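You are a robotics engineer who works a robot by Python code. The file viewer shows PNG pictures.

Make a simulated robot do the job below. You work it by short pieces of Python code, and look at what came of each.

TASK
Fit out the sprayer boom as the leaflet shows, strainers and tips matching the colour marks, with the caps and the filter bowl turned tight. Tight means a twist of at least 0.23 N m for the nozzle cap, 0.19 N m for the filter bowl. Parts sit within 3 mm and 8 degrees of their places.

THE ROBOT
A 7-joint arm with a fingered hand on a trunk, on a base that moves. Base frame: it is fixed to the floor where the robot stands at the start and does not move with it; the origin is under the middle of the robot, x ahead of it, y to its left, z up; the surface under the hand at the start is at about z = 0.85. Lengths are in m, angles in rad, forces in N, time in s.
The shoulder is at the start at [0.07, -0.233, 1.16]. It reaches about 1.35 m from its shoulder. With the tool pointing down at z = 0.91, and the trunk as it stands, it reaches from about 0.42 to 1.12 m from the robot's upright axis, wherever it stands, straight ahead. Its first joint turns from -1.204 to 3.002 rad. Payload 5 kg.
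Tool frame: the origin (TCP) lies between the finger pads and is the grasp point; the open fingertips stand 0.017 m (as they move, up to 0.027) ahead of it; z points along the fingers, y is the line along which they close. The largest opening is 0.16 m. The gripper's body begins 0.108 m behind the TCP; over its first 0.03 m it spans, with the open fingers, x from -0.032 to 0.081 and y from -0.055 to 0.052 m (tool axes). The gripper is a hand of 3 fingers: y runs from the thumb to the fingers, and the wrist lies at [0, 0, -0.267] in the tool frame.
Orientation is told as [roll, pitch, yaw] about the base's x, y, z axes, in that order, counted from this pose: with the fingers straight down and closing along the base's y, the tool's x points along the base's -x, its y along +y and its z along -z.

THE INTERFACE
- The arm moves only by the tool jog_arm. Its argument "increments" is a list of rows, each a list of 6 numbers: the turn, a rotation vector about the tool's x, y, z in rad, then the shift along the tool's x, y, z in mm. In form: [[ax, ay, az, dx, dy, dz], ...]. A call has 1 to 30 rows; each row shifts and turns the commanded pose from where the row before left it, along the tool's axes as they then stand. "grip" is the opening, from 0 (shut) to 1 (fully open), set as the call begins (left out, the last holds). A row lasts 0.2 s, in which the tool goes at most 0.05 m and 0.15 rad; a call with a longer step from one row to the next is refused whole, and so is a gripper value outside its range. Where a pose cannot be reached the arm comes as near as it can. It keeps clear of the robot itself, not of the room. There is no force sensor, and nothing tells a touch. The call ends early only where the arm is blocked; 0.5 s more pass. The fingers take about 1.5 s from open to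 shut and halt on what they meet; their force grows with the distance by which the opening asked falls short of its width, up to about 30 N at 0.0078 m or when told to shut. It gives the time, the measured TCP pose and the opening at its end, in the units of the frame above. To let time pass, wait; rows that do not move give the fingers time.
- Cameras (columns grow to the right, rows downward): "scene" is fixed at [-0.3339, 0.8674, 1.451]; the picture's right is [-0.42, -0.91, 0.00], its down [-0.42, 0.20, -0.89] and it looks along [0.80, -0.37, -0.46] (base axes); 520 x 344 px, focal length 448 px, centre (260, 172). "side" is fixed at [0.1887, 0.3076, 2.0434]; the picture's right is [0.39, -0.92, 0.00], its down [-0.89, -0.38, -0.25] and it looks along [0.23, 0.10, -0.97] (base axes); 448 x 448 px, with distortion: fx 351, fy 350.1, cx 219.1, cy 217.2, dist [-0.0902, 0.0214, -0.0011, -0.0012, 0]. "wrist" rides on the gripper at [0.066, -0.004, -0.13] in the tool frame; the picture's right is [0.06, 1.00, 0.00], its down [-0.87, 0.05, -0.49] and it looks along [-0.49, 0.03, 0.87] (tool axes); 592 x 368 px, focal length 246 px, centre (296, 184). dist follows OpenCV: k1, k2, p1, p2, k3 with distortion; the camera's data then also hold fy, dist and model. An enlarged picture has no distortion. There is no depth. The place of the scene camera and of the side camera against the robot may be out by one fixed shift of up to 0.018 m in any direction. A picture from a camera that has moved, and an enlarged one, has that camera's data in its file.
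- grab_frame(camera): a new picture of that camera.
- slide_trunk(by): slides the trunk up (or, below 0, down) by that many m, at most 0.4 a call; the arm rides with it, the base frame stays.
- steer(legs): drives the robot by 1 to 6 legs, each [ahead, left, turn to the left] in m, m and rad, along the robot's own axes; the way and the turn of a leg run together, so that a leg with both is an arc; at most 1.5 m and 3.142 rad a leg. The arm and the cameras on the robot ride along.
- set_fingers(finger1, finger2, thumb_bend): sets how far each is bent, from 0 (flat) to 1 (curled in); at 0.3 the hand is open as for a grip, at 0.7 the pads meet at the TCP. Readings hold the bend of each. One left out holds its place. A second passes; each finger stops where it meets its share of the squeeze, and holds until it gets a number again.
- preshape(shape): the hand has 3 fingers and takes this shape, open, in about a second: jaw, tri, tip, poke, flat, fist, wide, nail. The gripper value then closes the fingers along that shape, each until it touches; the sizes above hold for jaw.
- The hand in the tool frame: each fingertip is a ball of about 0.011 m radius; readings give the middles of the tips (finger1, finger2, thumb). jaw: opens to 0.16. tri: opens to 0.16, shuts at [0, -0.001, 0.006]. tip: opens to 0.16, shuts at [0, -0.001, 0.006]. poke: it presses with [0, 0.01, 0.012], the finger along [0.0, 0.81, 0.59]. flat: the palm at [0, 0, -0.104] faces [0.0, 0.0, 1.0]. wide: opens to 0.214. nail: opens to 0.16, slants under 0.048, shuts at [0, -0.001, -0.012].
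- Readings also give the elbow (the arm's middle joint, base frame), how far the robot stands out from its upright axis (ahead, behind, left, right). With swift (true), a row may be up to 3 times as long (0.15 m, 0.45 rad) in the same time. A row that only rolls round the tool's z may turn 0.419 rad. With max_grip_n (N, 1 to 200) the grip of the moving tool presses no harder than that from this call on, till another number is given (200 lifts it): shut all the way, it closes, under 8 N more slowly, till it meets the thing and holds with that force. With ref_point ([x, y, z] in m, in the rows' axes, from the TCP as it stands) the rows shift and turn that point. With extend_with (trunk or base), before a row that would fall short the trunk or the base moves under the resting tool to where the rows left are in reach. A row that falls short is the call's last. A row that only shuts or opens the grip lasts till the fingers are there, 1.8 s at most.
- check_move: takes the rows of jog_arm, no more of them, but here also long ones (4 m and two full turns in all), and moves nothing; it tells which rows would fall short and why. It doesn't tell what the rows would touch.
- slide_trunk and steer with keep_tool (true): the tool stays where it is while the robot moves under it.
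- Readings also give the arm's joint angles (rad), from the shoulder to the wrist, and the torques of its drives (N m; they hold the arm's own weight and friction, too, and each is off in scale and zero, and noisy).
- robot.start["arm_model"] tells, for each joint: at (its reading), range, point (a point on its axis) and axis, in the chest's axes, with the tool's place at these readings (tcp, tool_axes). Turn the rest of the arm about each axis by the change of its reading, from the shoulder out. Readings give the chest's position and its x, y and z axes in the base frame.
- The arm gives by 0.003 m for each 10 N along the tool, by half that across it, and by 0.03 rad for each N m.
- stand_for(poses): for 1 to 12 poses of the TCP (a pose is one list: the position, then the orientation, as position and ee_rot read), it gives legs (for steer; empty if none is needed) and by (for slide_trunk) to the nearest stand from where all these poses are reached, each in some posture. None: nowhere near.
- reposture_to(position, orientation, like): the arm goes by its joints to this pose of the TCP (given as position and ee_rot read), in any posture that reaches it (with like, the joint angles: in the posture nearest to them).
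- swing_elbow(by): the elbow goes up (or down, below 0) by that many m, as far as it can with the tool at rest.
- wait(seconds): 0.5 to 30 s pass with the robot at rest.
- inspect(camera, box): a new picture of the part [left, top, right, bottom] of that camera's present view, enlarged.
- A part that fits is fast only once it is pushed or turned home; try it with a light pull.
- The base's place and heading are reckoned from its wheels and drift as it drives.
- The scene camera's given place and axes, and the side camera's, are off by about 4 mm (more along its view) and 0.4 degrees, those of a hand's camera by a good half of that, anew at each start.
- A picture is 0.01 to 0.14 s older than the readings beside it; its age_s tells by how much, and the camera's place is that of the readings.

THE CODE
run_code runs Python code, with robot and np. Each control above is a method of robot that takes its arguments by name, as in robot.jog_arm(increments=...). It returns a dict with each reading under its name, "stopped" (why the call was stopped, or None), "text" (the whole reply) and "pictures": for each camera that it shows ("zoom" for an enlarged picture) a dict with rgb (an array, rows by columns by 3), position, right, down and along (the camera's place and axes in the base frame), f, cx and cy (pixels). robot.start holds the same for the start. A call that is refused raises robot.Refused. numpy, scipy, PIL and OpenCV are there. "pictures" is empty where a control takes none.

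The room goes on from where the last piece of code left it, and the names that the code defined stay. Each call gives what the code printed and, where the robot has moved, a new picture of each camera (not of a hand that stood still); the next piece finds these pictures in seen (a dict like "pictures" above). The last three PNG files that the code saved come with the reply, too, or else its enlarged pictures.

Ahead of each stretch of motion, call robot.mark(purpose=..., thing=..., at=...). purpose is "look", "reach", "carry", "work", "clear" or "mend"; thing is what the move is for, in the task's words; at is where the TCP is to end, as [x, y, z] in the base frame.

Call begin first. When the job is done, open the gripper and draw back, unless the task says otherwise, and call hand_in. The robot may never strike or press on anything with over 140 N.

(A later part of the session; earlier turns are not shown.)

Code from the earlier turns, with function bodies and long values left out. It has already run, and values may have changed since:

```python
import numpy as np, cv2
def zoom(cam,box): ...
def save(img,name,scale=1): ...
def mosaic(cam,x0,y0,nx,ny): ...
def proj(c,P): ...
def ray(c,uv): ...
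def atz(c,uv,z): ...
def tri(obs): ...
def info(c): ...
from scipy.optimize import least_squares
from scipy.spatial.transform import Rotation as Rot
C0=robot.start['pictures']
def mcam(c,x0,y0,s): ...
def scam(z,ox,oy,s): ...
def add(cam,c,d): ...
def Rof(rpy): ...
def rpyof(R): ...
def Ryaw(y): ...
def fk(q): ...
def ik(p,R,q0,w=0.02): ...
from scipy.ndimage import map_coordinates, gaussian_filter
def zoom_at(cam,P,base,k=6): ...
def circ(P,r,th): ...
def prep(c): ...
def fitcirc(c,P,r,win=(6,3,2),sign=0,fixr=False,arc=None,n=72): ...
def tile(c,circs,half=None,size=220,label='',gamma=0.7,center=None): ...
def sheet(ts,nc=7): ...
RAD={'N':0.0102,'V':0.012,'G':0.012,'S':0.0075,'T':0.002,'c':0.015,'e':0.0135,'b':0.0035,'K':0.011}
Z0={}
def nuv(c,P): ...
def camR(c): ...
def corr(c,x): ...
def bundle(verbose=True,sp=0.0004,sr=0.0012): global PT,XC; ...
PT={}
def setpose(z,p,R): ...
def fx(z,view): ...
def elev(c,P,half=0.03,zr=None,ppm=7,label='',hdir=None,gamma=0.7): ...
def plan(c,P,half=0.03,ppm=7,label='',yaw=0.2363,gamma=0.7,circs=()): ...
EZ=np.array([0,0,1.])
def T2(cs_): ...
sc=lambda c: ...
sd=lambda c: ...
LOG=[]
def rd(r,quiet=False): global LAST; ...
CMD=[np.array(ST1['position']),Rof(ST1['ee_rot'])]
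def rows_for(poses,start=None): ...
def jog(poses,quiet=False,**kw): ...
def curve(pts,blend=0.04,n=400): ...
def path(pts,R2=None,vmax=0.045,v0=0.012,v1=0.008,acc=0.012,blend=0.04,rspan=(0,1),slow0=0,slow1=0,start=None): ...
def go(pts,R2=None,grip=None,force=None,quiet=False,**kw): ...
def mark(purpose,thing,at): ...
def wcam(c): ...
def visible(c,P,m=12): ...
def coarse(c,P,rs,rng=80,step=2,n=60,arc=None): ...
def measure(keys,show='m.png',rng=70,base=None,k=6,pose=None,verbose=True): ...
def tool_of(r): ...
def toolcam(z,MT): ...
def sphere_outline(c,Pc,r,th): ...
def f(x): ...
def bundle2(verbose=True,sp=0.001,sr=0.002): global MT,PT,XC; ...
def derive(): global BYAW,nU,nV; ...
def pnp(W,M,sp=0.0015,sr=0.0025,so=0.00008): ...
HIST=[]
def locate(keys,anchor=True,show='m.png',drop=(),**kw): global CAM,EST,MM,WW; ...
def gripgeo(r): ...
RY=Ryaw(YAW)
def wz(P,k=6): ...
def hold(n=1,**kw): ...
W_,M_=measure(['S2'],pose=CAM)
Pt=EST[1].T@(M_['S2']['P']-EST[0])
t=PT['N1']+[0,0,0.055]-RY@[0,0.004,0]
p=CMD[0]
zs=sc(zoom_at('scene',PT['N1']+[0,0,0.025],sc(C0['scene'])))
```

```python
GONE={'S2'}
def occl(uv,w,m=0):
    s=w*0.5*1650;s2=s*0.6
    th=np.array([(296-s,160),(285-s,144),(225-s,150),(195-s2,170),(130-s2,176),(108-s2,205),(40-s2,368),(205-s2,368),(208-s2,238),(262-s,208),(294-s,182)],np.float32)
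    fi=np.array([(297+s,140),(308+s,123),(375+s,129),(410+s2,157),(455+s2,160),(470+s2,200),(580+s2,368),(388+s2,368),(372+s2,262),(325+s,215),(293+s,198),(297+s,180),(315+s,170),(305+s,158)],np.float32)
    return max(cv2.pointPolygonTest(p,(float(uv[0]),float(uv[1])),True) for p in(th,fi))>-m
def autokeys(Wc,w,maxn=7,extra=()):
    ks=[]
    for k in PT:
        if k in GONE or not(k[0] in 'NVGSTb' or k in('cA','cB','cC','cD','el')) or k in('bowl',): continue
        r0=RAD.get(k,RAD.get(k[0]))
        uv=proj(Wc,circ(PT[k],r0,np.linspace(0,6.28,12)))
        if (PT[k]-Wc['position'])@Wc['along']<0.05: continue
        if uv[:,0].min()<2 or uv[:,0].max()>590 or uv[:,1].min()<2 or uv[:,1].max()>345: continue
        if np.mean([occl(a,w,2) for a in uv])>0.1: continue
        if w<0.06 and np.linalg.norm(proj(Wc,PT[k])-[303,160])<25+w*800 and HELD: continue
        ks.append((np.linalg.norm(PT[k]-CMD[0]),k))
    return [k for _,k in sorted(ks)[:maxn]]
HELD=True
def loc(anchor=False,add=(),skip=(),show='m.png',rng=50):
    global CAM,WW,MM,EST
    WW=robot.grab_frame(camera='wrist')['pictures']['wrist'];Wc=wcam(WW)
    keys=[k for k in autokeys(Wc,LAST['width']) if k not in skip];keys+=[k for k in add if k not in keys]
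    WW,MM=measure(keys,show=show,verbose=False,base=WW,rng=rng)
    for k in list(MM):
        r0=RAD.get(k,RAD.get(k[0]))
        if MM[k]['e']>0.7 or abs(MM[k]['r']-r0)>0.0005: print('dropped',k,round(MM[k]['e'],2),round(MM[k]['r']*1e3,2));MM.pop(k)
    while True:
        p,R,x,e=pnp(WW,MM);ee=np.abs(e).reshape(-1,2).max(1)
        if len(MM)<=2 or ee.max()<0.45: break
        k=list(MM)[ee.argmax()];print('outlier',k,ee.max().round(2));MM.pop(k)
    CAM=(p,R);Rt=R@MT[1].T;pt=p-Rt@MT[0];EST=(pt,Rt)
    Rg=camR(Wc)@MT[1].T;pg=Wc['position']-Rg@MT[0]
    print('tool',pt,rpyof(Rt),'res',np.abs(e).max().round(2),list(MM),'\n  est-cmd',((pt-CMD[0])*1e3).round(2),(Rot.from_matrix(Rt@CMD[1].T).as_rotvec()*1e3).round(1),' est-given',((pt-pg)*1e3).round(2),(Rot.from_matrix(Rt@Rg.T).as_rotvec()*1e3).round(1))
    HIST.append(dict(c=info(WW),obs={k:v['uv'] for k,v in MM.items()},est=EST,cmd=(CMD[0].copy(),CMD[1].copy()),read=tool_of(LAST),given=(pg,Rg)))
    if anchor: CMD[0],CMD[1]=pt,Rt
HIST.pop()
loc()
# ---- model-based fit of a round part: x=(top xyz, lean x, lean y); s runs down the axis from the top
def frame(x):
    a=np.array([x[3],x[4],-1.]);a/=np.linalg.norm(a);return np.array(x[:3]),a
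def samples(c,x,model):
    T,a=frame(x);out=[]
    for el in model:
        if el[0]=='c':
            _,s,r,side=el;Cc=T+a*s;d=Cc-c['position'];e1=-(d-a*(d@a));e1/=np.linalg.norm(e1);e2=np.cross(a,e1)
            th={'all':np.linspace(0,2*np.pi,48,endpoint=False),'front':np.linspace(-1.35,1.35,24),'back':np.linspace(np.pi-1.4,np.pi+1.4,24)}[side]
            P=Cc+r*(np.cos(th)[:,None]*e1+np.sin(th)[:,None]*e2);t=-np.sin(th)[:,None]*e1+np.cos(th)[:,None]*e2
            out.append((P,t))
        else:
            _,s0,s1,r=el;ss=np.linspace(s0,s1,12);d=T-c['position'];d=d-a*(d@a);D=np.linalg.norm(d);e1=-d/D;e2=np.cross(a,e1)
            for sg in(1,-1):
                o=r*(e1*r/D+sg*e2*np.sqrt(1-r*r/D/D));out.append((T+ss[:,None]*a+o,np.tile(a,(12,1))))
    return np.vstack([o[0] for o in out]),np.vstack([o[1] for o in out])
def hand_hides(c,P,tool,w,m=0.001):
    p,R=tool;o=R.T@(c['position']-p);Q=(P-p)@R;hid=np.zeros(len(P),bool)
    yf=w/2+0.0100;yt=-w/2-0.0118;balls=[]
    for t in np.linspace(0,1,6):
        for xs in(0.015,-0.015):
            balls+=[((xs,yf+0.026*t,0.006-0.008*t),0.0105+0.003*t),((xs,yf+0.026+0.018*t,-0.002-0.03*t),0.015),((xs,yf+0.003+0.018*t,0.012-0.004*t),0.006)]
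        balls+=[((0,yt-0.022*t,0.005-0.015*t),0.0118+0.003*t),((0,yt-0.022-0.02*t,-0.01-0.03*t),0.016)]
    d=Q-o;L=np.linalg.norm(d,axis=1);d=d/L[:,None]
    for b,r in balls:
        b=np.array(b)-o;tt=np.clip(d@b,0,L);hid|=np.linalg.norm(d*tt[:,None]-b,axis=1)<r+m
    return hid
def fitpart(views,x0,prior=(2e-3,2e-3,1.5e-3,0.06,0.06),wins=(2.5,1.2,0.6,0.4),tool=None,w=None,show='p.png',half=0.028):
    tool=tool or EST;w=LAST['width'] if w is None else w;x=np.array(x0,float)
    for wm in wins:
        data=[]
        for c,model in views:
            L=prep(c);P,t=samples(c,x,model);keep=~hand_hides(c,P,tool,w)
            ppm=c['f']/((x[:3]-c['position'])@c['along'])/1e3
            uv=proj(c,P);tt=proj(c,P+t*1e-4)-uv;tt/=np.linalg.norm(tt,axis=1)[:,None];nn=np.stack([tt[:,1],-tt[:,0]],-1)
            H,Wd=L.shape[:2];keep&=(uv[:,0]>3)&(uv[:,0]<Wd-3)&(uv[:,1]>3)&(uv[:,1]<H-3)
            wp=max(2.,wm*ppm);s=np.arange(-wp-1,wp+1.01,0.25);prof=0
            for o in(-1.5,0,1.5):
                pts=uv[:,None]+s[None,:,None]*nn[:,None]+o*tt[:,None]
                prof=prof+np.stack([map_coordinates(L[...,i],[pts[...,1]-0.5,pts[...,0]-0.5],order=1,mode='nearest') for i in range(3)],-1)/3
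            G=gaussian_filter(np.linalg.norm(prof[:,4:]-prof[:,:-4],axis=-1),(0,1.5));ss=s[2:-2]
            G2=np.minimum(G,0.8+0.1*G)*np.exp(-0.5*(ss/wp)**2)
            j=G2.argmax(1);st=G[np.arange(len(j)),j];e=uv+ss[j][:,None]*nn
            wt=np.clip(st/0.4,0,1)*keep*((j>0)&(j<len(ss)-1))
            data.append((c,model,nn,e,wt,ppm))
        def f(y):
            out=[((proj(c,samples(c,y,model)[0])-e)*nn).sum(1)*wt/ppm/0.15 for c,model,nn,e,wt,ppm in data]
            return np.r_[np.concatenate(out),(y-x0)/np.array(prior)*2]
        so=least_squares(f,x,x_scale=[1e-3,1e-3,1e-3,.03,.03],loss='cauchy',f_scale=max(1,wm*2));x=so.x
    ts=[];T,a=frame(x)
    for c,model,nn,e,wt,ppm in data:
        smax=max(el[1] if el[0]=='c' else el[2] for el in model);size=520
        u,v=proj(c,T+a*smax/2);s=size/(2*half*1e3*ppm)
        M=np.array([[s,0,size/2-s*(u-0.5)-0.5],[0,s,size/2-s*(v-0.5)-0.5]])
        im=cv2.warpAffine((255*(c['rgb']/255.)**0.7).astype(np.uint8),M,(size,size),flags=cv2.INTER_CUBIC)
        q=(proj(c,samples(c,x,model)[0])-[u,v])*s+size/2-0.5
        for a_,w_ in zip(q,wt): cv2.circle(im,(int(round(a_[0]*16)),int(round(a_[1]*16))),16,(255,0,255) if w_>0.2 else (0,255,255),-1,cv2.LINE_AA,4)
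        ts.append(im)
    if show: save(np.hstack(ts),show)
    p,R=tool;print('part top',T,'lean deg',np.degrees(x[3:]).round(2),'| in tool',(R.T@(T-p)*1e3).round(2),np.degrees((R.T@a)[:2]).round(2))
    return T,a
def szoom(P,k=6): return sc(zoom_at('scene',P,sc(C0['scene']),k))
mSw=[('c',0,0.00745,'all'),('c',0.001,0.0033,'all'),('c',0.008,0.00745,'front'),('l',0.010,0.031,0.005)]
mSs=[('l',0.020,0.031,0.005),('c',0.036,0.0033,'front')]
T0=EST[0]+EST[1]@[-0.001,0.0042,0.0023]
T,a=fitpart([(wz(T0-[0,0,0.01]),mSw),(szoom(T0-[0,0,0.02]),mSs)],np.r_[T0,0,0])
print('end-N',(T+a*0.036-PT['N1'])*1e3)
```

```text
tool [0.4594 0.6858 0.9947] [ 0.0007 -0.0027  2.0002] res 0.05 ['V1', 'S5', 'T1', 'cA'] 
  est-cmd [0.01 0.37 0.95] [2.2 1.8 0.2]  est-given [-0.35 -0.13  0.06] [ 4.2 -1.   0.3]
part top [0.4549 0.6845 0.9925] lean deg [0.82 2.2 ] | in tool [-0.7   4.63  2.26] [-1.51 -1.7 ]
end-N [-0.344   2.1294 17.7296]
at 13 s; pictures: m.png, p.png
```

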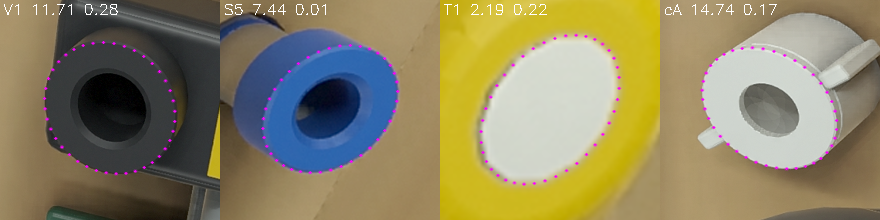

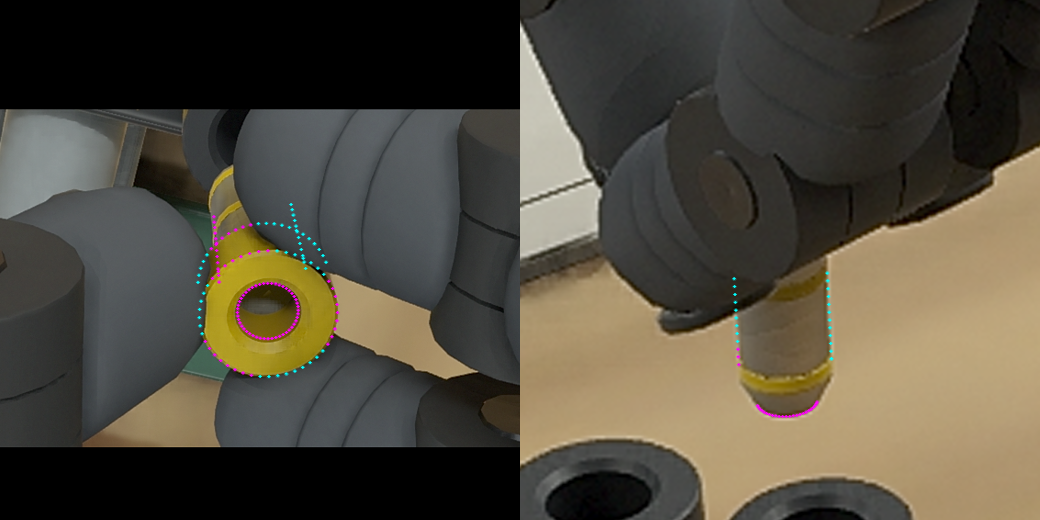

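```python
def aligned(T,a,top,tool=None,frac=1.0):
    p,R=tool or EST
    ax=np.cross(a,-EZ);Q=Rot.from_rotvec(ax*frac).as_matrix()
    return top-Q@(T-p),Q@R
def anchor(): CMD[0],CMD[1]=EST[0].copy(),EST[1].copy()
anchor()
p1,R1=aligned(T,a,PT['N1']+[0,0,0.008+0.0042])
mark('carry','yellow strainer',p1)
poses=[((CMD[0]+p1+[0,0,0.035])/2,Rot.from_matrix([CMD[1],R1]).mean().as_matrix())]+[(p1+[0,0,h],R1) for h in(0.031,0.026,0.021,0.015,0.009,0.004,0)]
r=jog(poses)
loc()
T0=EST[0]+EST[1]@[-0.0007,0.0046,0.0023]
T,a=fitpart([(wz(T0-[0,0,0.01]),mSw[:3])],np.r_[T0,0,0],prior=(2e-3,2e-3,0.5e-3,0.03,0.03))
print('top-N',(T-PT['N1'])*1e3)
save(elev(szoom(PT['N1']),PT['N1'],half=0.04,zr=(0.90,0.98),ppm=8),'b.png')
```

```text
t 15.1 pos [0.4589, 0.6855, 0.9562] rot [0.031, 0.033, 2.001] w 0.0044 stopped None
   err [-1.4  0.3  3.1] [-6.6 -1.5  0.4] q [2.276, -0.112, -2.133, 1.676, -0.89, 0.663, 0.058] tau [38.19, 11.63, 9.76, -8.26, -0.46, -0.98, -0.01]
   tips [[0.0151, 0.0105, 0.0049], [-0.015, 0.0101, 0.0055], [-0.0003, -0.0134, 0.0047]] [0.71, 0.7, 0.68] chest [-0.1271, 0.3027, 1.1594]
tool [0.4593 0.6869 0.9564] [0.0313 0.0313 2.0024] res 0.05 ['V1', 'S5', 'T1'] 
  est-cmd [-0.94  1.7   3.33] [-5.2 -0.6  1.8]  est-given [-0.18 -1.08  0.96] [ 1.2  1.2 -0.4]
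part top [0.4551 0.6853 0.9559] lean deg [ 0.05 -0.26] | in tool [-0.33  4.5   0.63] [-1.54 -1.73]
top-N [-0.6404  1.473  17.1719]
at 15 s; pictures: scene, wrist, side, m.png, p.png, b.png
```

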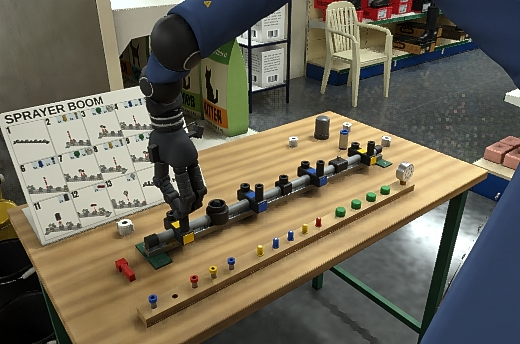

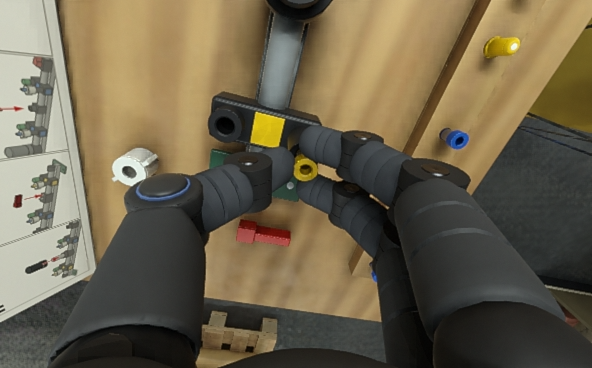

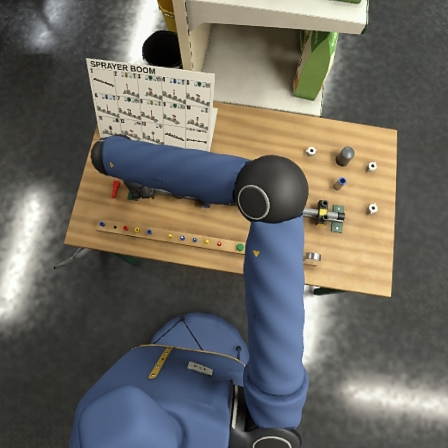

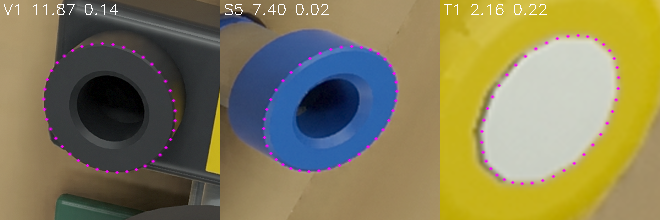

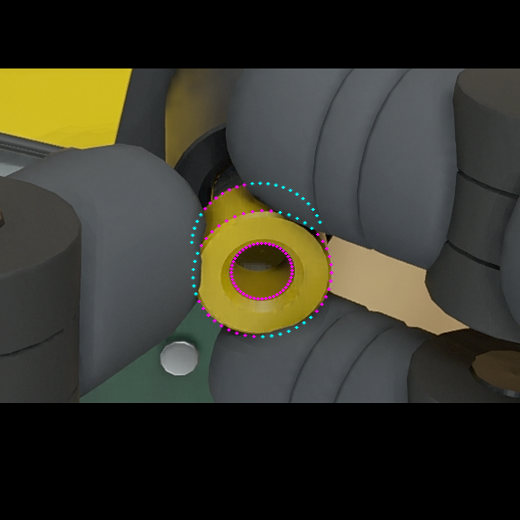

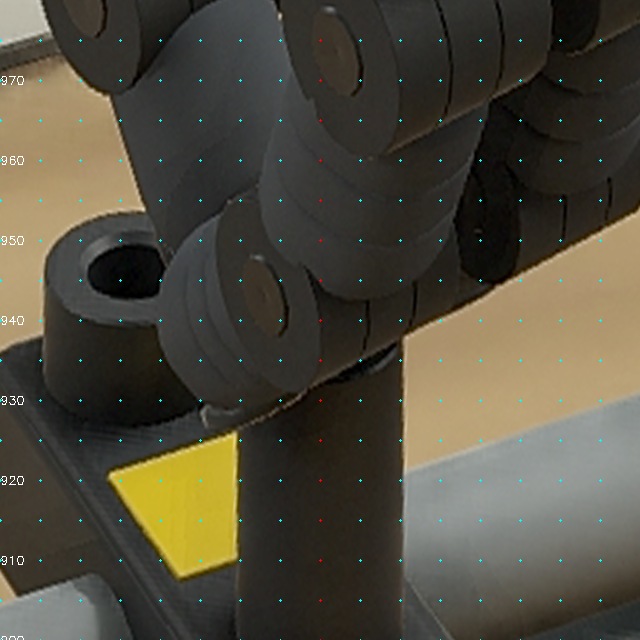

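```python
mark('clear','yellow strainer',CMD[0]+[0,0,0.03])
p=CMD[0].copy();R=CMD[1].copy()
r=jog([(p+[0,0,0.0035],R),(p+[0,0,0.0035],R),(p+[0,0,0.0035],R),(p+[0,0,0.012],R),(p+[0,0,0.03],RY)],grip=0.13)
HELD=False
loc()
save(elev(szoom(PT['N1']),PT['N1'],half=0.04,zr=(0.90,0.98),ppm=8),'b.png')
save(wz(PT['N1'])['rgb'],'a.png',1.5)
```

```text
t 16.7 pos [0.4599, 0.6881, 0.9835] rot [0.004, 0.008, 2.0] w 0.0208 stopped None
   err [-0.4  2.9  0.4] [-8.9  0.3 -0. ] q [2.311, -0.084, -2.114, 1.696, -0.881, 0.658, 0.068] tau [42.6, 12.71, 13.91, -9.37, -0.18, 0.08, 0.05]
   tips [[0.0149, 0.0207, 0.0059], [-0.0145, 0.021, 0.0065], [0.0002, -0.0218, 0.0053]] [0.65, 0.65, 0.65] chest [-0.1257, 0.3035, 1.1608]
tool [0.4602 0.6875 0.9834] [0.0023 0.0069 2.0015] res 0.06 ['V1', 'b1', 'S5', 'cA', 'T1'] 
  est-cmd [-0.06  2.35  0.26] [-7.3 -0.8  1.5]  est-given [ 0.14 -0.73  0.19] [ 0.8 -2.2  1. ]
at 17 s; pictures: scene, wrist, side, m.png, b.png, a.png
```

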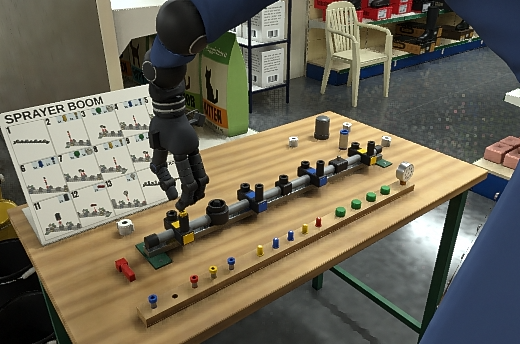

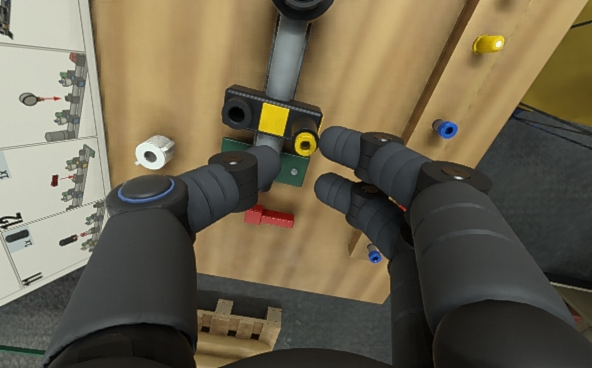

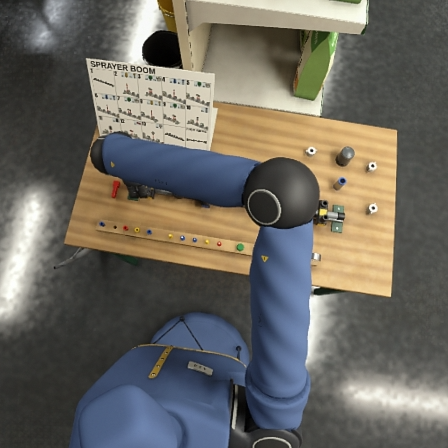

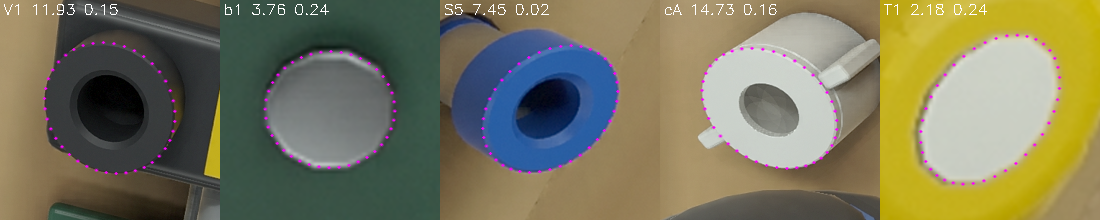

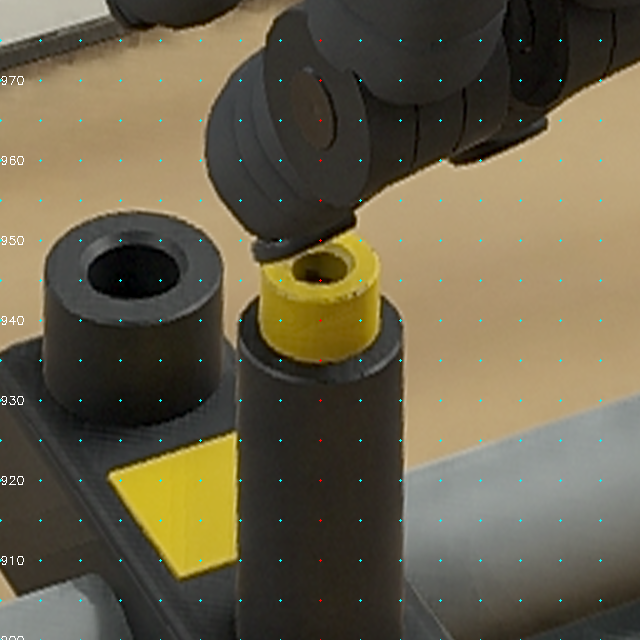

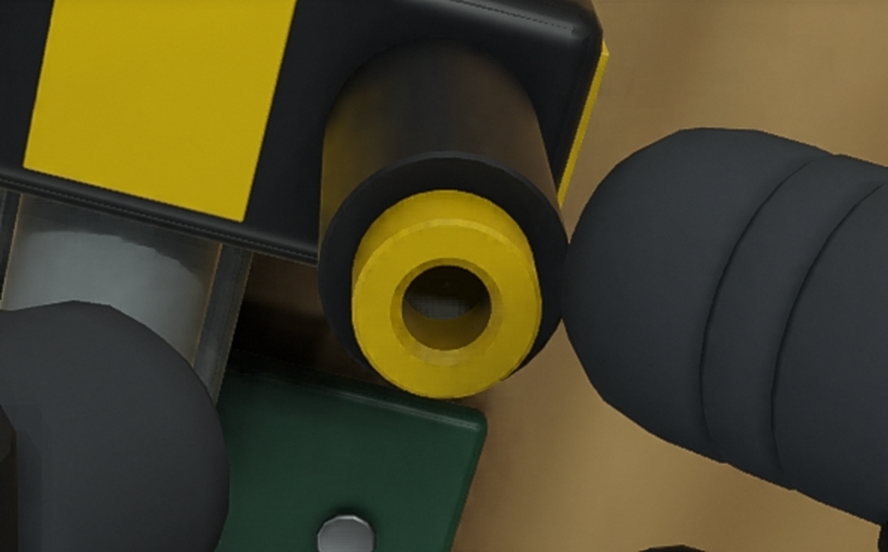

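```python
GONE.add('N1')
PT['Q1']=PT['N1']+[0,0,0.008]
z_=wz(PT['Q1']);P_,r_,e_=fitcirc(z_,coarse(z_,PT['Q1'],[0.00745,0.0043],30),0.00745);print((P_-PT['Q1'])*1e3,r_)
PT['Q1']=P_
gT=lambda k:PT[k]+[0,0,-0.0015]-RY@[-0.0004,0.005,0]
g=gT('T1');mark('reach','yellow tip',g)
r=go([g+[0.02,0.02,0.075],g+[0,0,0.024]],RY,blend=0.05,v1=0.006)
loc()
```

```text
[0.0248 0.0431 0.    ] 0.007521729550982795
t 19.1 pos [0.3534, 0.5585, 0.9144] rot [0.004, 0.008, 2.0] w 0.0208 stopped None
   err [-2.1  1.   1.9] [-8.9  0.3 -0. ] q [2.293, 0.065, -2.068, 2.126, -0.843, 0.405, 0.286] tau [37.77, 7.23, 14.61, -5.93, -0.21, 0.05, 0.0]
   tips [[0.0149, 0.0207, 0.0059], [-0.0145, 0.021, 0.0065], [0.0002, -0.0218, 0.0053]] [0.65, 0.65, 0.65] chest [-0.1257, 0.3016, 1.1607]
tool [0.355  0.5588 0.9132] [0.0044 0.0068 2.0022] res 0.09 ['T1', 'T2', 'S5', 'S4', 'S3'] 
  est-cmd [-0.44  1.36  0.75] [-8.   1.2  2.1]  est-given [ 1.05 -1.38  1.39] [1.8 0.2 0.5]
at 19 s; pictures: scene, wrist, side, m.png
```

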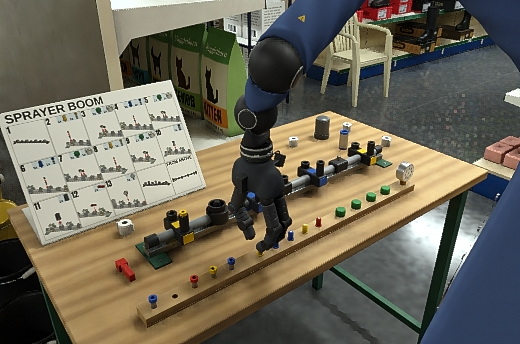

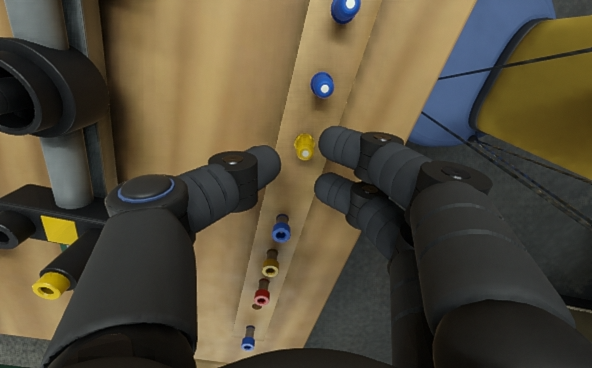

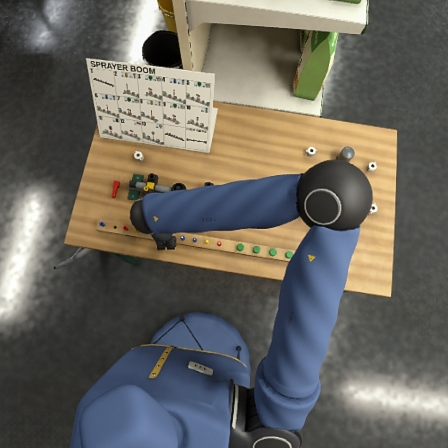

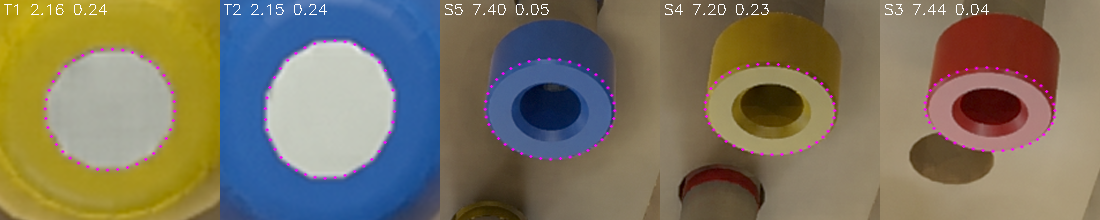

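```python
def lin(p2,R2,fr):
    p,R=CMD;rv=Rot.from_matrix(R.T@R2).as_rotvec();out=[]
    for fxy,fz in fr:
        q=p+(p2-p)*[fxy,fxy,fz];out.append((q,R@Rot.from_rotvec(rv*fxy).as_matrix()))
    return out
DOWN=[(0.7,0.25),(1,0.6),(1,0.87),(1,1)]
anchor()
r=jog(lin(g,RY,DOWN),grip=0.10)
loc()
print('part in tool',EST[1].T@(PT['T1']-EST[0])*1e3)
```

```text
t 20.4 pos [0.3543, 0.556, 0.8894] rot [-0.003, 0.001, 2.0] w 0.0154 stopped None
   err [-1.2 -1.5  0.9] [ 0.3 -3.1  0. ] q [2.258, 0.058, -2.089, 2.136, -0.831, 0.351, 0.291] tau [39.1, 6.84, 14.56, -4.77, -0.1, 0.08, -0.01]
   tips [[0.0153, 0.0182, 0.0054], [-0.0153, 0.0183, 0.0058], [0.0002, -0.0201, 0.0049]] [0.66, 0.66, 0.66] chest [-0.126, 0.3029, 1.1598]
tool [0.3551 0.5569 0.8882] [-0.0025  0.0007  2.0013] res 0.08 ['T1', 'T2', 'S5', 'S4', 'S3'] 
  est-cmd [-0.36 -0.52 -0.3 ] [ 0.5 -2.6  1.3]  est-given [ 1.69 -0.47 -0.43] [ 0.5 -0.4  0.4]
part in tool [-0.7332  4.4525 -1.8125]
at 20 s; pictures: scene, wrist, side, m.png
```

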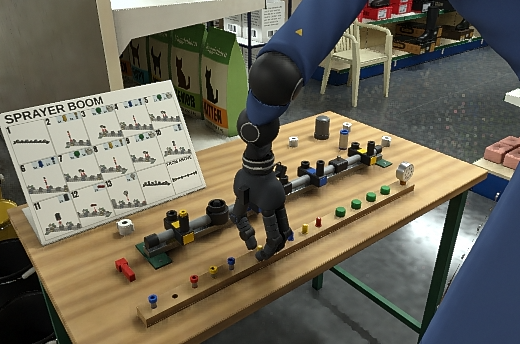

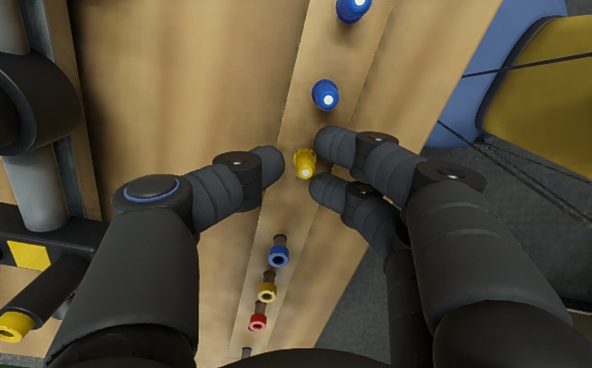

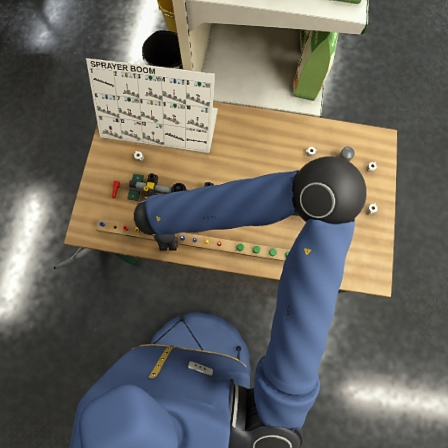

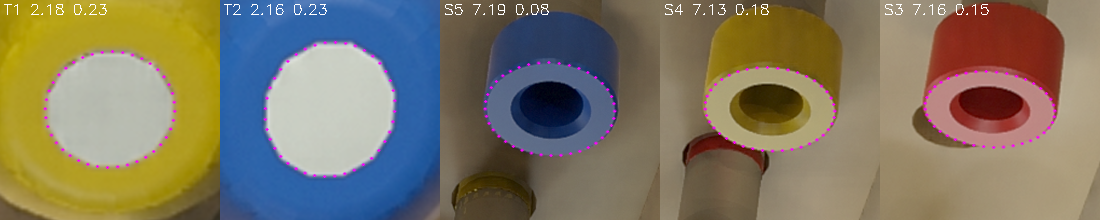

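```python
mTw=[('c',0,0.0022,'all'),('l',0.006,0.017,0.006),('c',0.0183,0.0074,'front'),('c',0.021,0.0074,'front')]
T,a=fitpart([(wz(PT['T1']-[0,0,0.01]),mTw),(sc(Z0['scene','T1']),mTw)],np.r_[PT['T1'],0,0],w=0.2,wins=(0.8,0.5,0.4),half=0.02,show='p0.png')
print((T-PT['T1'])*1e3)
GONE.add('T1')
r=hold(1,grip=0,max_grip_n=8);HELD=True
loc()
T,a=fitpart([(wz(PT['T1']-[0,0,0.01]),mTw)],np.r_[PT['T1'],0,0],prior=(2e-3,2e-3,0.5e-3,0.06,0.06),half=0.016)
print((T-PT['T1'])*1e3)
```

```text
part top [0.3508 0.5557 0.89  ] lean deg [-0.28  0.19] | in tool [-0.68  4.43 -1.82] [-0.33  0.32]
[ 0.0377 -0.0379  0.0101]
t 21.5 pos [0.3544, 0.5589, 0.8888] rot [-0.007, 0.001, 1.999] w 0.0015 stopped None
   err [-1.1  1.4  0.3] [ 2.  -6.8 -1. ] q [2.26, 0.056, -2.089, 2.135, -0.831, 0.347, 0.293] tau [36.81, 5.64, 15.01, -1.91, 0.73, 1.06, 0.01]
   tips [[0.015, 0.009, 0.0067], [-0.015, 0.0087, 0.0061], [0.0001, -0.0139, 0.0048]] [0.71, 0.71, 0.69] chest [-0.1257, 0.303, 1.1598]
tool [0.3561 0.5576 0.8885] [-0.0051 -0.0004  2.    ] res 0.29 ['T2', 'S5', 'S4', 'S3'] 
  est-cmd [ 0.6   0.15 -0.05] [ 2.5 -4.5 -0. ]  est-given [-0.42 -1.06  0.76] [1.5 0.6 0.3]
part top [0.3494 0.5557 0.89  ] lean deg [10.57 12.95] | in tool [-1.1   6.85 -1.57] [ -7.06 -14.11]
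[-1.3817  0.0143 -0.0054]
at 21 s; pictures: scene, wrist, side, p0.png, m.png, p.png
```

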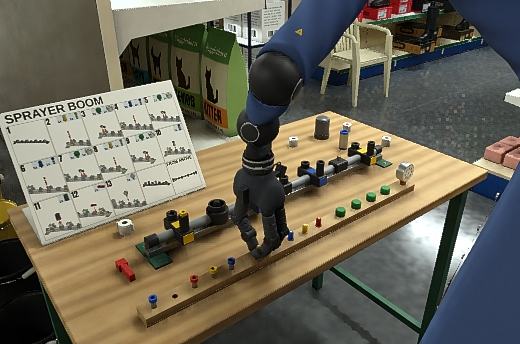

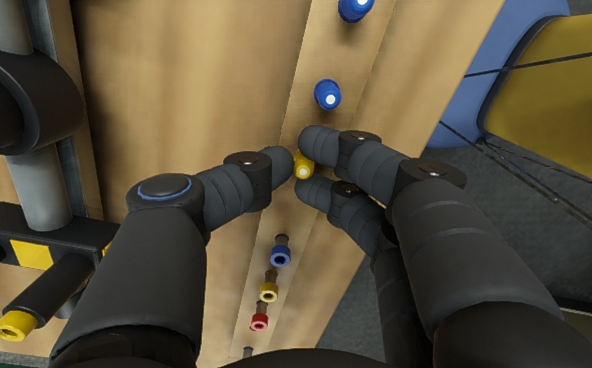

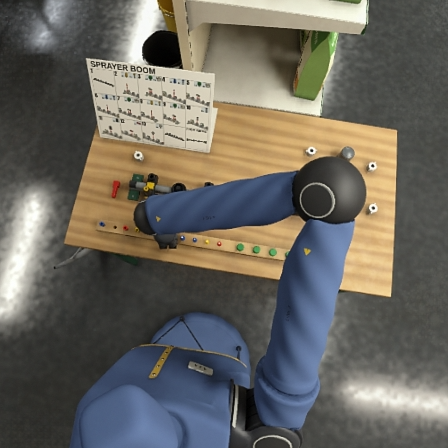

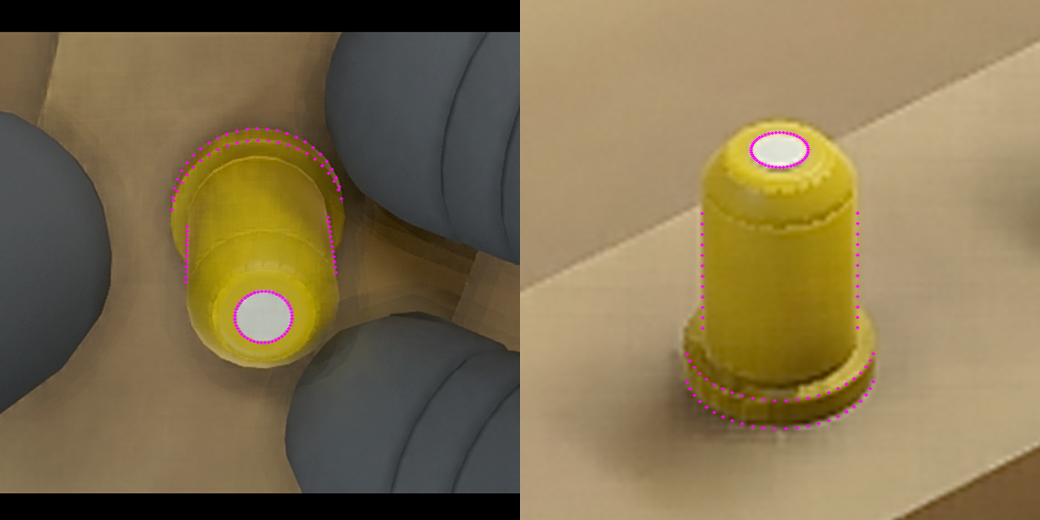

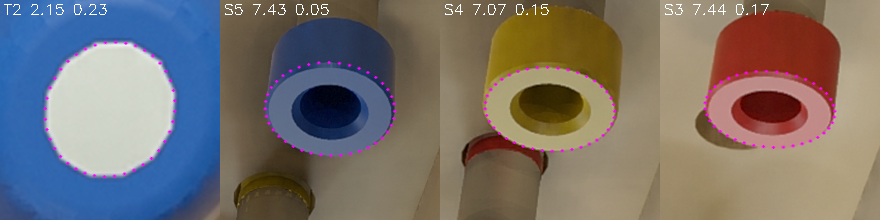

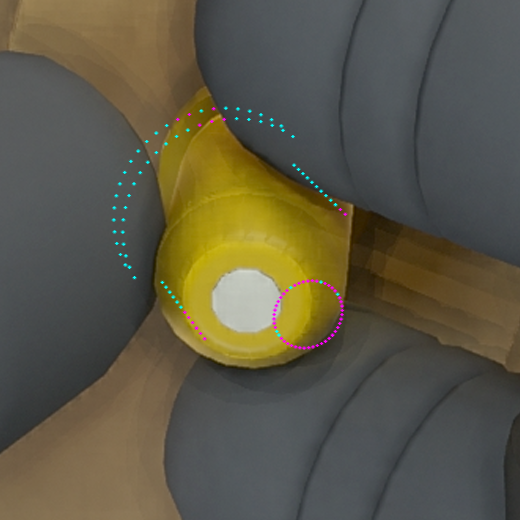

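```python
def jac(r):
    q=np.array(r['joint angles']);Rc=np.array(r['chest axes']).T
    p,R,_=fk(q);J=np.zeros((6,7))
    for i in range(7):
        q2=q.copy();q2[i]+=1e-5;p2,R2,_=fk(q2)
        J[:3,i]=R.T@(p2-p)/1e-5;J[3:,i]=Rot.from_matrix(R.T@R2).as_rotvec()/1e-5
    return J
SIG=np.array([.6,.6,.3,.3,.08,.07,.05])
def wrench(r,r0):
    J=jac(r);d=np.array(r['joint torques'])-np.array(r0['joint torques'])
    F=np.linalg.lstsq(-J[:3].T/SIG[:,None],d/SIG,rcond=None)[0]
    return F
print('tip: force on hand (tool axes)',wrench(LOG[-1],LOG[-2]))
for i,l in enumerate(LOG): print(i,l['time_s'],l['joint torques'])
print('strainer',wrench(LOG[5],LOG[6]), 'grasp',wrench(LOG[3],LOG[2]))
def dot_tool(zt,guess):
    """white dot of the held tip, on the tool plane z=zt"""
    P=EST[0]+EST[1]@np.r_[guess,zt];z=wz(P)
    P=coarse(z,P,[0.0022],45,step=1);P,r_,e=fitcirc(z,P,0.0022,win=(3,2));return P,r_,z
P,r_,z=dot_tool(-0.0016,[-0.0005,0.004]);print(P-PT['T1'],r_,EST[1].T@(P-EST[0]))
T,a=fitpart([(wz(PT['T1']-[0,0,0.01]),mTw)],np.r_[P,0,0],prior=(.3e-3,.3e-3,0.3e-3,0.08,0.08),wins=(1.2,0.6,0.4),half=0.016)
save(elev(szoom(PT['T1']),PT['T1'],half=0.04,zr=(0.85,0.92),ppm=8),'b.png')
```

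```text
tip: force on hand (tool axes) [ 1.1959 -4.262  -2.3103]
0 3.5 [36.08, -0.69, 16.16, -9.32, -0.09, -0.03, 0.11]
1 7.6 [37.84, 16.92, 15.07, -7.74, -0.18, -0.04, 0.12]
2 8.9 [37.75, 16.36, 14.93, -7.46, -0.06, -0.01, 0.0]
3 10.2 [38.37, 15.87, 15.18, -6.93, -0.08, -0.04, 0.03]
4 13.0 [42.32, 12.63, 13.88, -9.2, -0.26, -0.07, 0.1]
5 15.1 [38.19, 11.63, 9.76, -8.26, -0.46, -0.98, -0.01]
6 16.7 [42.6, 12.71, 13.91, -9.37, -0.18, 0.08, 0.05]
7 19.1 [37.77, 7.23, 14.61, -5.93, -0.21, 0.05, 0.0]
8 20.4 [39.1, 6.84, 14.56, -4.77, -0.1, 0.08, -0.01]
9 21.5 [36.81, 5.64, 15.01, -1.91, 0.73, 1.06, 0.01]
strainer [-0.7684  3.9983 -9.362 ] grasp [-0.0103 -0.1106 -0.0434]
[0.0024 0.001  0.    ] 0.0021792942156491895 [-0.0004  0.003  -0.0016]
part top [0.3531 0.5567 0.89  ] lean deg [-5.12 -2.07] | in tool [-0.42  2.99 -1.57] [-0.23  5.79]
at 21 s; pictures: p.png, b.png
```

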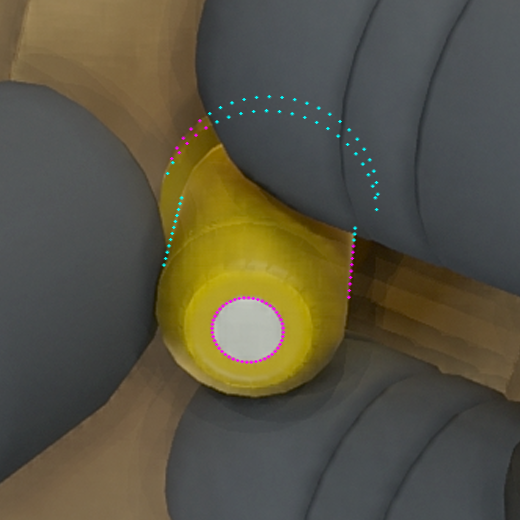

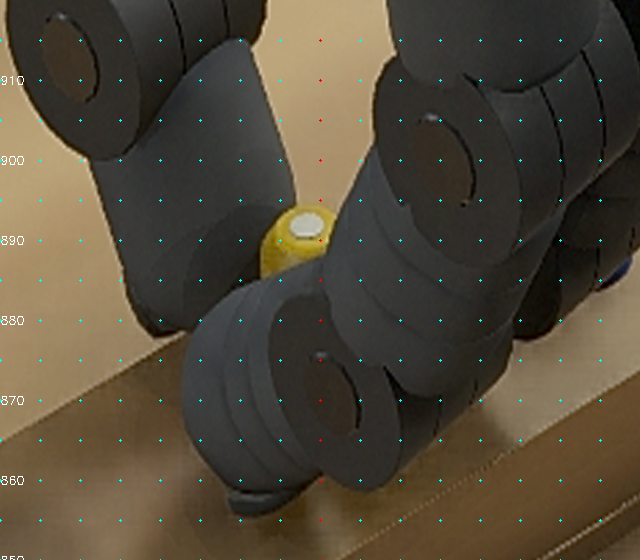

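```python
t=PT['Q1']+[0,0,0.036-0.0016]-RY@[-0.0004,0.0045,0]
mark('carry','yellow tip',t)
p=CMD[0]
r=go([p+[0,0,0.075],t+[0,0,0.025]+(p-t)*[0.3,0.3,0],t],RY,v0=0.003,slow0=0.004,blend=[0.055,0.035],vmax=0.04,v1=0.006)
loc()
P,r_,z=dot_tool(-0.0016,[-0.0005,0.004]);print(r_,EST[1].T@(P-EST[0])*1e3)
zs=szoom(PT['Q1']+[0,0,0.015])
T,a=fitpart([(wz(P-[0,0,0.01]),mTw)],np.r_[P,0,0],prior=(.3e-3,.3e-3,0.3e-3,0.08,0.08),wins=(1.5,0.6,0.4),half=0.016)
save(elev(zs,PT['Q1'],half=0.04,zr=(0.93,1.0),ppm=10),'b.png')
```

```text
t 24.0 pos [0.4591, 0.6846, 0.9785] rot [-0.001, 0.002, 1.999] w 0.0002 stopped None
   err [-0.9 -0.8 -2.7] [-1.4 -1.7 -1. ] q [2.306, -0.077, -2.112, 1.707, -0.878, 0.644, 0.072] tau [41.75, 12.88, 13.66, -9.12, -0.08, -0.03, 0.01]
   tips [[0.0154, 0.0064, 0.0053], [-0.0153, 0.0073, 0.0064], [-0.0001, -0.0078, 0.004]] [0.71, 0.71, 0.7] chest [-0.1264, 0.3031, 1.1597]
tool [0.4603 0.685  0.9801] [-0.0023  0.0018  2.0016] res 0.01 ['V1', 'S5', 'cA'] 
  est-cmd [ 0.34 -0.32 -1.03] [-0.7 -2.8  1.6]  est-given [-0.42 -0.58  1.21] [ 0.7 -0.1  0.2]
0.00221886820508891 [ 3.2939  6.6763 -1.5994]
part top [0.4556 0.6792 0.9817] lean deg [ 0.2  -1.08] | in tool [ 3.28  6.72 -1.61] [0.97 0.4 ]
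at 24 s; pictures: scene, wrist, side, m.png, p.png, b.png
```

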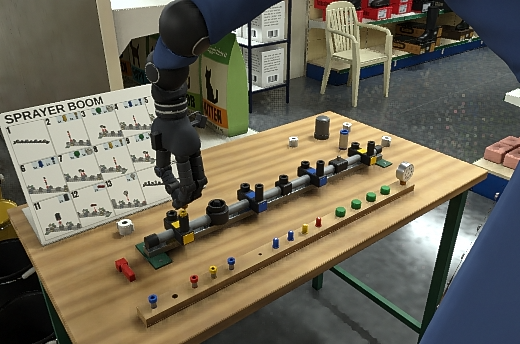

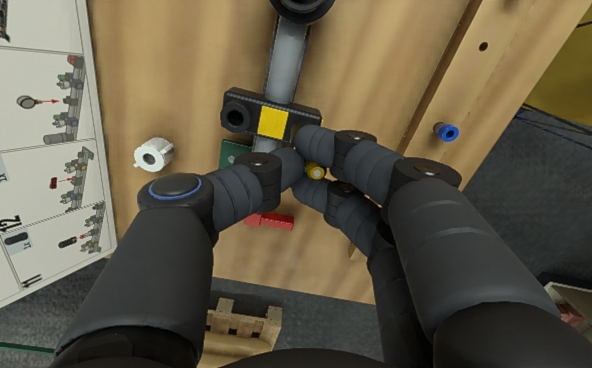

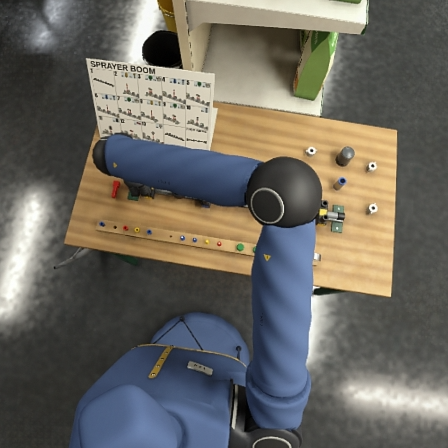

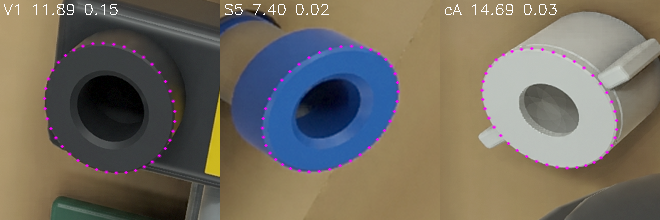

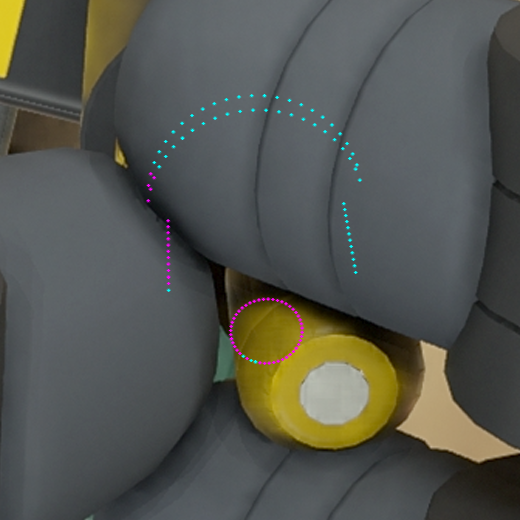

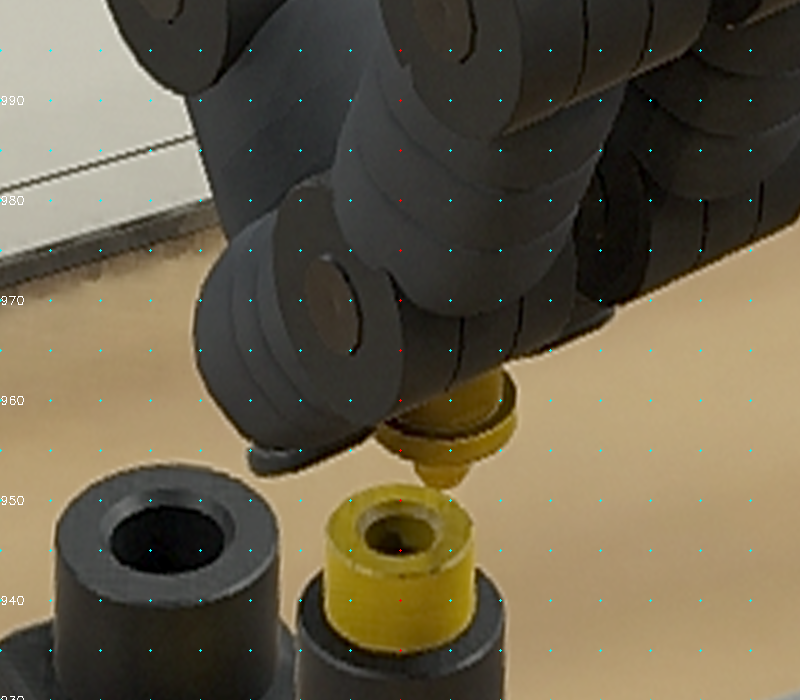

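```python
def dot_tool(zt,guess):
    P=EST[0]+EST[1]@np.r_[guess,zt];z=wz(P,5);im=z['rgb'].astype(float)
    mn,mx=im.min(-1),im.max(-1);m=((mn>0.78*mx)&(mn>0.55*np.percentile(mn,99.8))).astype(np.uint8)
    m=cv2.morphologyEx(m,cv2.MORPH_OPEN,np.ones((7,7),np.uint8))
    n,lab,st,cen=cv2.connectedComponentsWithStats(m);ppm=z['f']/((P-z['position'])@z['along'])
    A=np.pi*(0.0022*ppm)**2*0.88;uv0=proj(z,P)
    best=min(range(1,n),key=lambda i:abs(np.log(st[i,4]/A))*3+np.linalg.norm(cen[i]-uv0)/ppm/0.008+abs(np.log(st[i,2]/st[i,3]))*2)
    P=atz(z,cen[best]+0.5,P[2]);P,r_,e=fitcirc(z,P,0.0022,win=(3,2));return P,r_,z
P,r_,z=dot_tool(-0.0016,[0,0.009]);print(r_,EST[1].T@(P-EST[0])*1e3)
mTs=[('l',0.012,0.017,0.006),('c',0.0183,0.0074,'front'),('c',0.021,0.0074,'front')]
T,a=fitpart([(wz(P-[0,0,0.01]),mTw[:1]),(zs,mTs)],np.r_[P,0,0],prior=(1e-3,1e-3,1e-3,0.1,0.1),wins=(2,1.2,0.6,0.4),half=0.018,w=-0.006)
print('flange-Q',(T+0.021*a-PT['Q1'])*1e3)
save(elev(zs,T+0.021*a,half=0.02,zr=(0.945,0.975),ppm=20),'b.png')
```

```text
0.002187919777156342 [-0.7823 11.3687 -1.6069]
part top [0.4497 0.681  0.9817] lean deg [ 1.42 -0.62] | in tool [-0.83 11.37 -1.54] [ 1.06 -0.9 ]
flange-Q [-5.5602 -3.0342 13.8862]
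at 24 s; pictures: p.png, b.png
```

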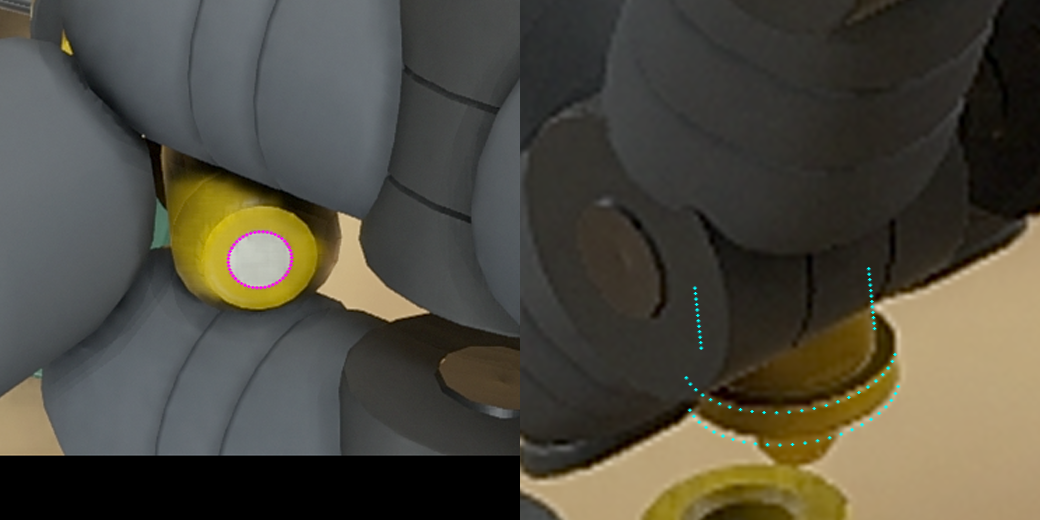

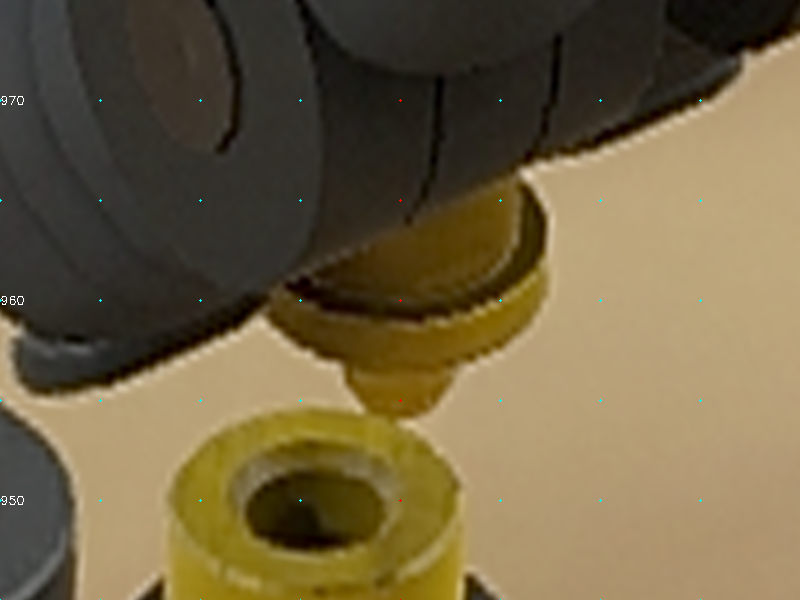

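```python
anchor()
t=PT['Q1']+[0,0,0.031-0.0016]-RY@[-0.0008,0.027,0]
mark('mend','yellow tip',t)
r=jog(lin(t,RY,[(0.3,0.1),(0.7,0.5),(1,1)]),grip=0.15)
loc()
P,r_,z=dot_tool(-0.0016,[0,0.027]);print(r_,EST[1].T@(P-EST[0])*1e3,(P-PT['Q1'])*1e3)
zs=szoom(PT['Q1']+[0,0,0.015])
save(z['rgb'],'a.png',1.5)
save(elev(zs,PT['Q1'],half=0.025,zr=(0.935,0.975),ppm=16),'b.png')
```

```text
t 25.2 pos [0.4798, 0.6945, 0.9776] rot [-0.001, 0.003, 1.99] w 0.0273 stopped None
   err [-0.8  0.1  1.4] [ -2.3  -2.1 -10. ] q [2.288, -0.091, -2.131, 1.653, -0.881, 0.66, 0.044] tau [44.16, 13.5, 14.04, -9.29, -0.07, -0.04, 0.08]
   tips [[0.0145, 0.0263, 0.0063], [-0.0155, 0.0267, 0.007], [0.0004, -0.0237, 0.0045]] [0.62, 0.62, 0.64] chest [-0.1262, 0.3032, 1.1597]
tool [0.4804 0.6948 0.977 ] [-0.0006  0.0007  1.9931] res 0.0 ['V1', 'S5'] 
  est-cmd [-0.22  0.43  0.87] [-0.4 -0.8 -6.9]  est-given [ 0.64 -1.28  0.15] [-0.7 -0.  -0.2]
0.002188487061935147 [-0.6156 30.3346 -1.6023] [-3.2584 -0.927  31.8532]
at 25 s; pictures: scene, wrist, side, m.png, a.png, b.png
```

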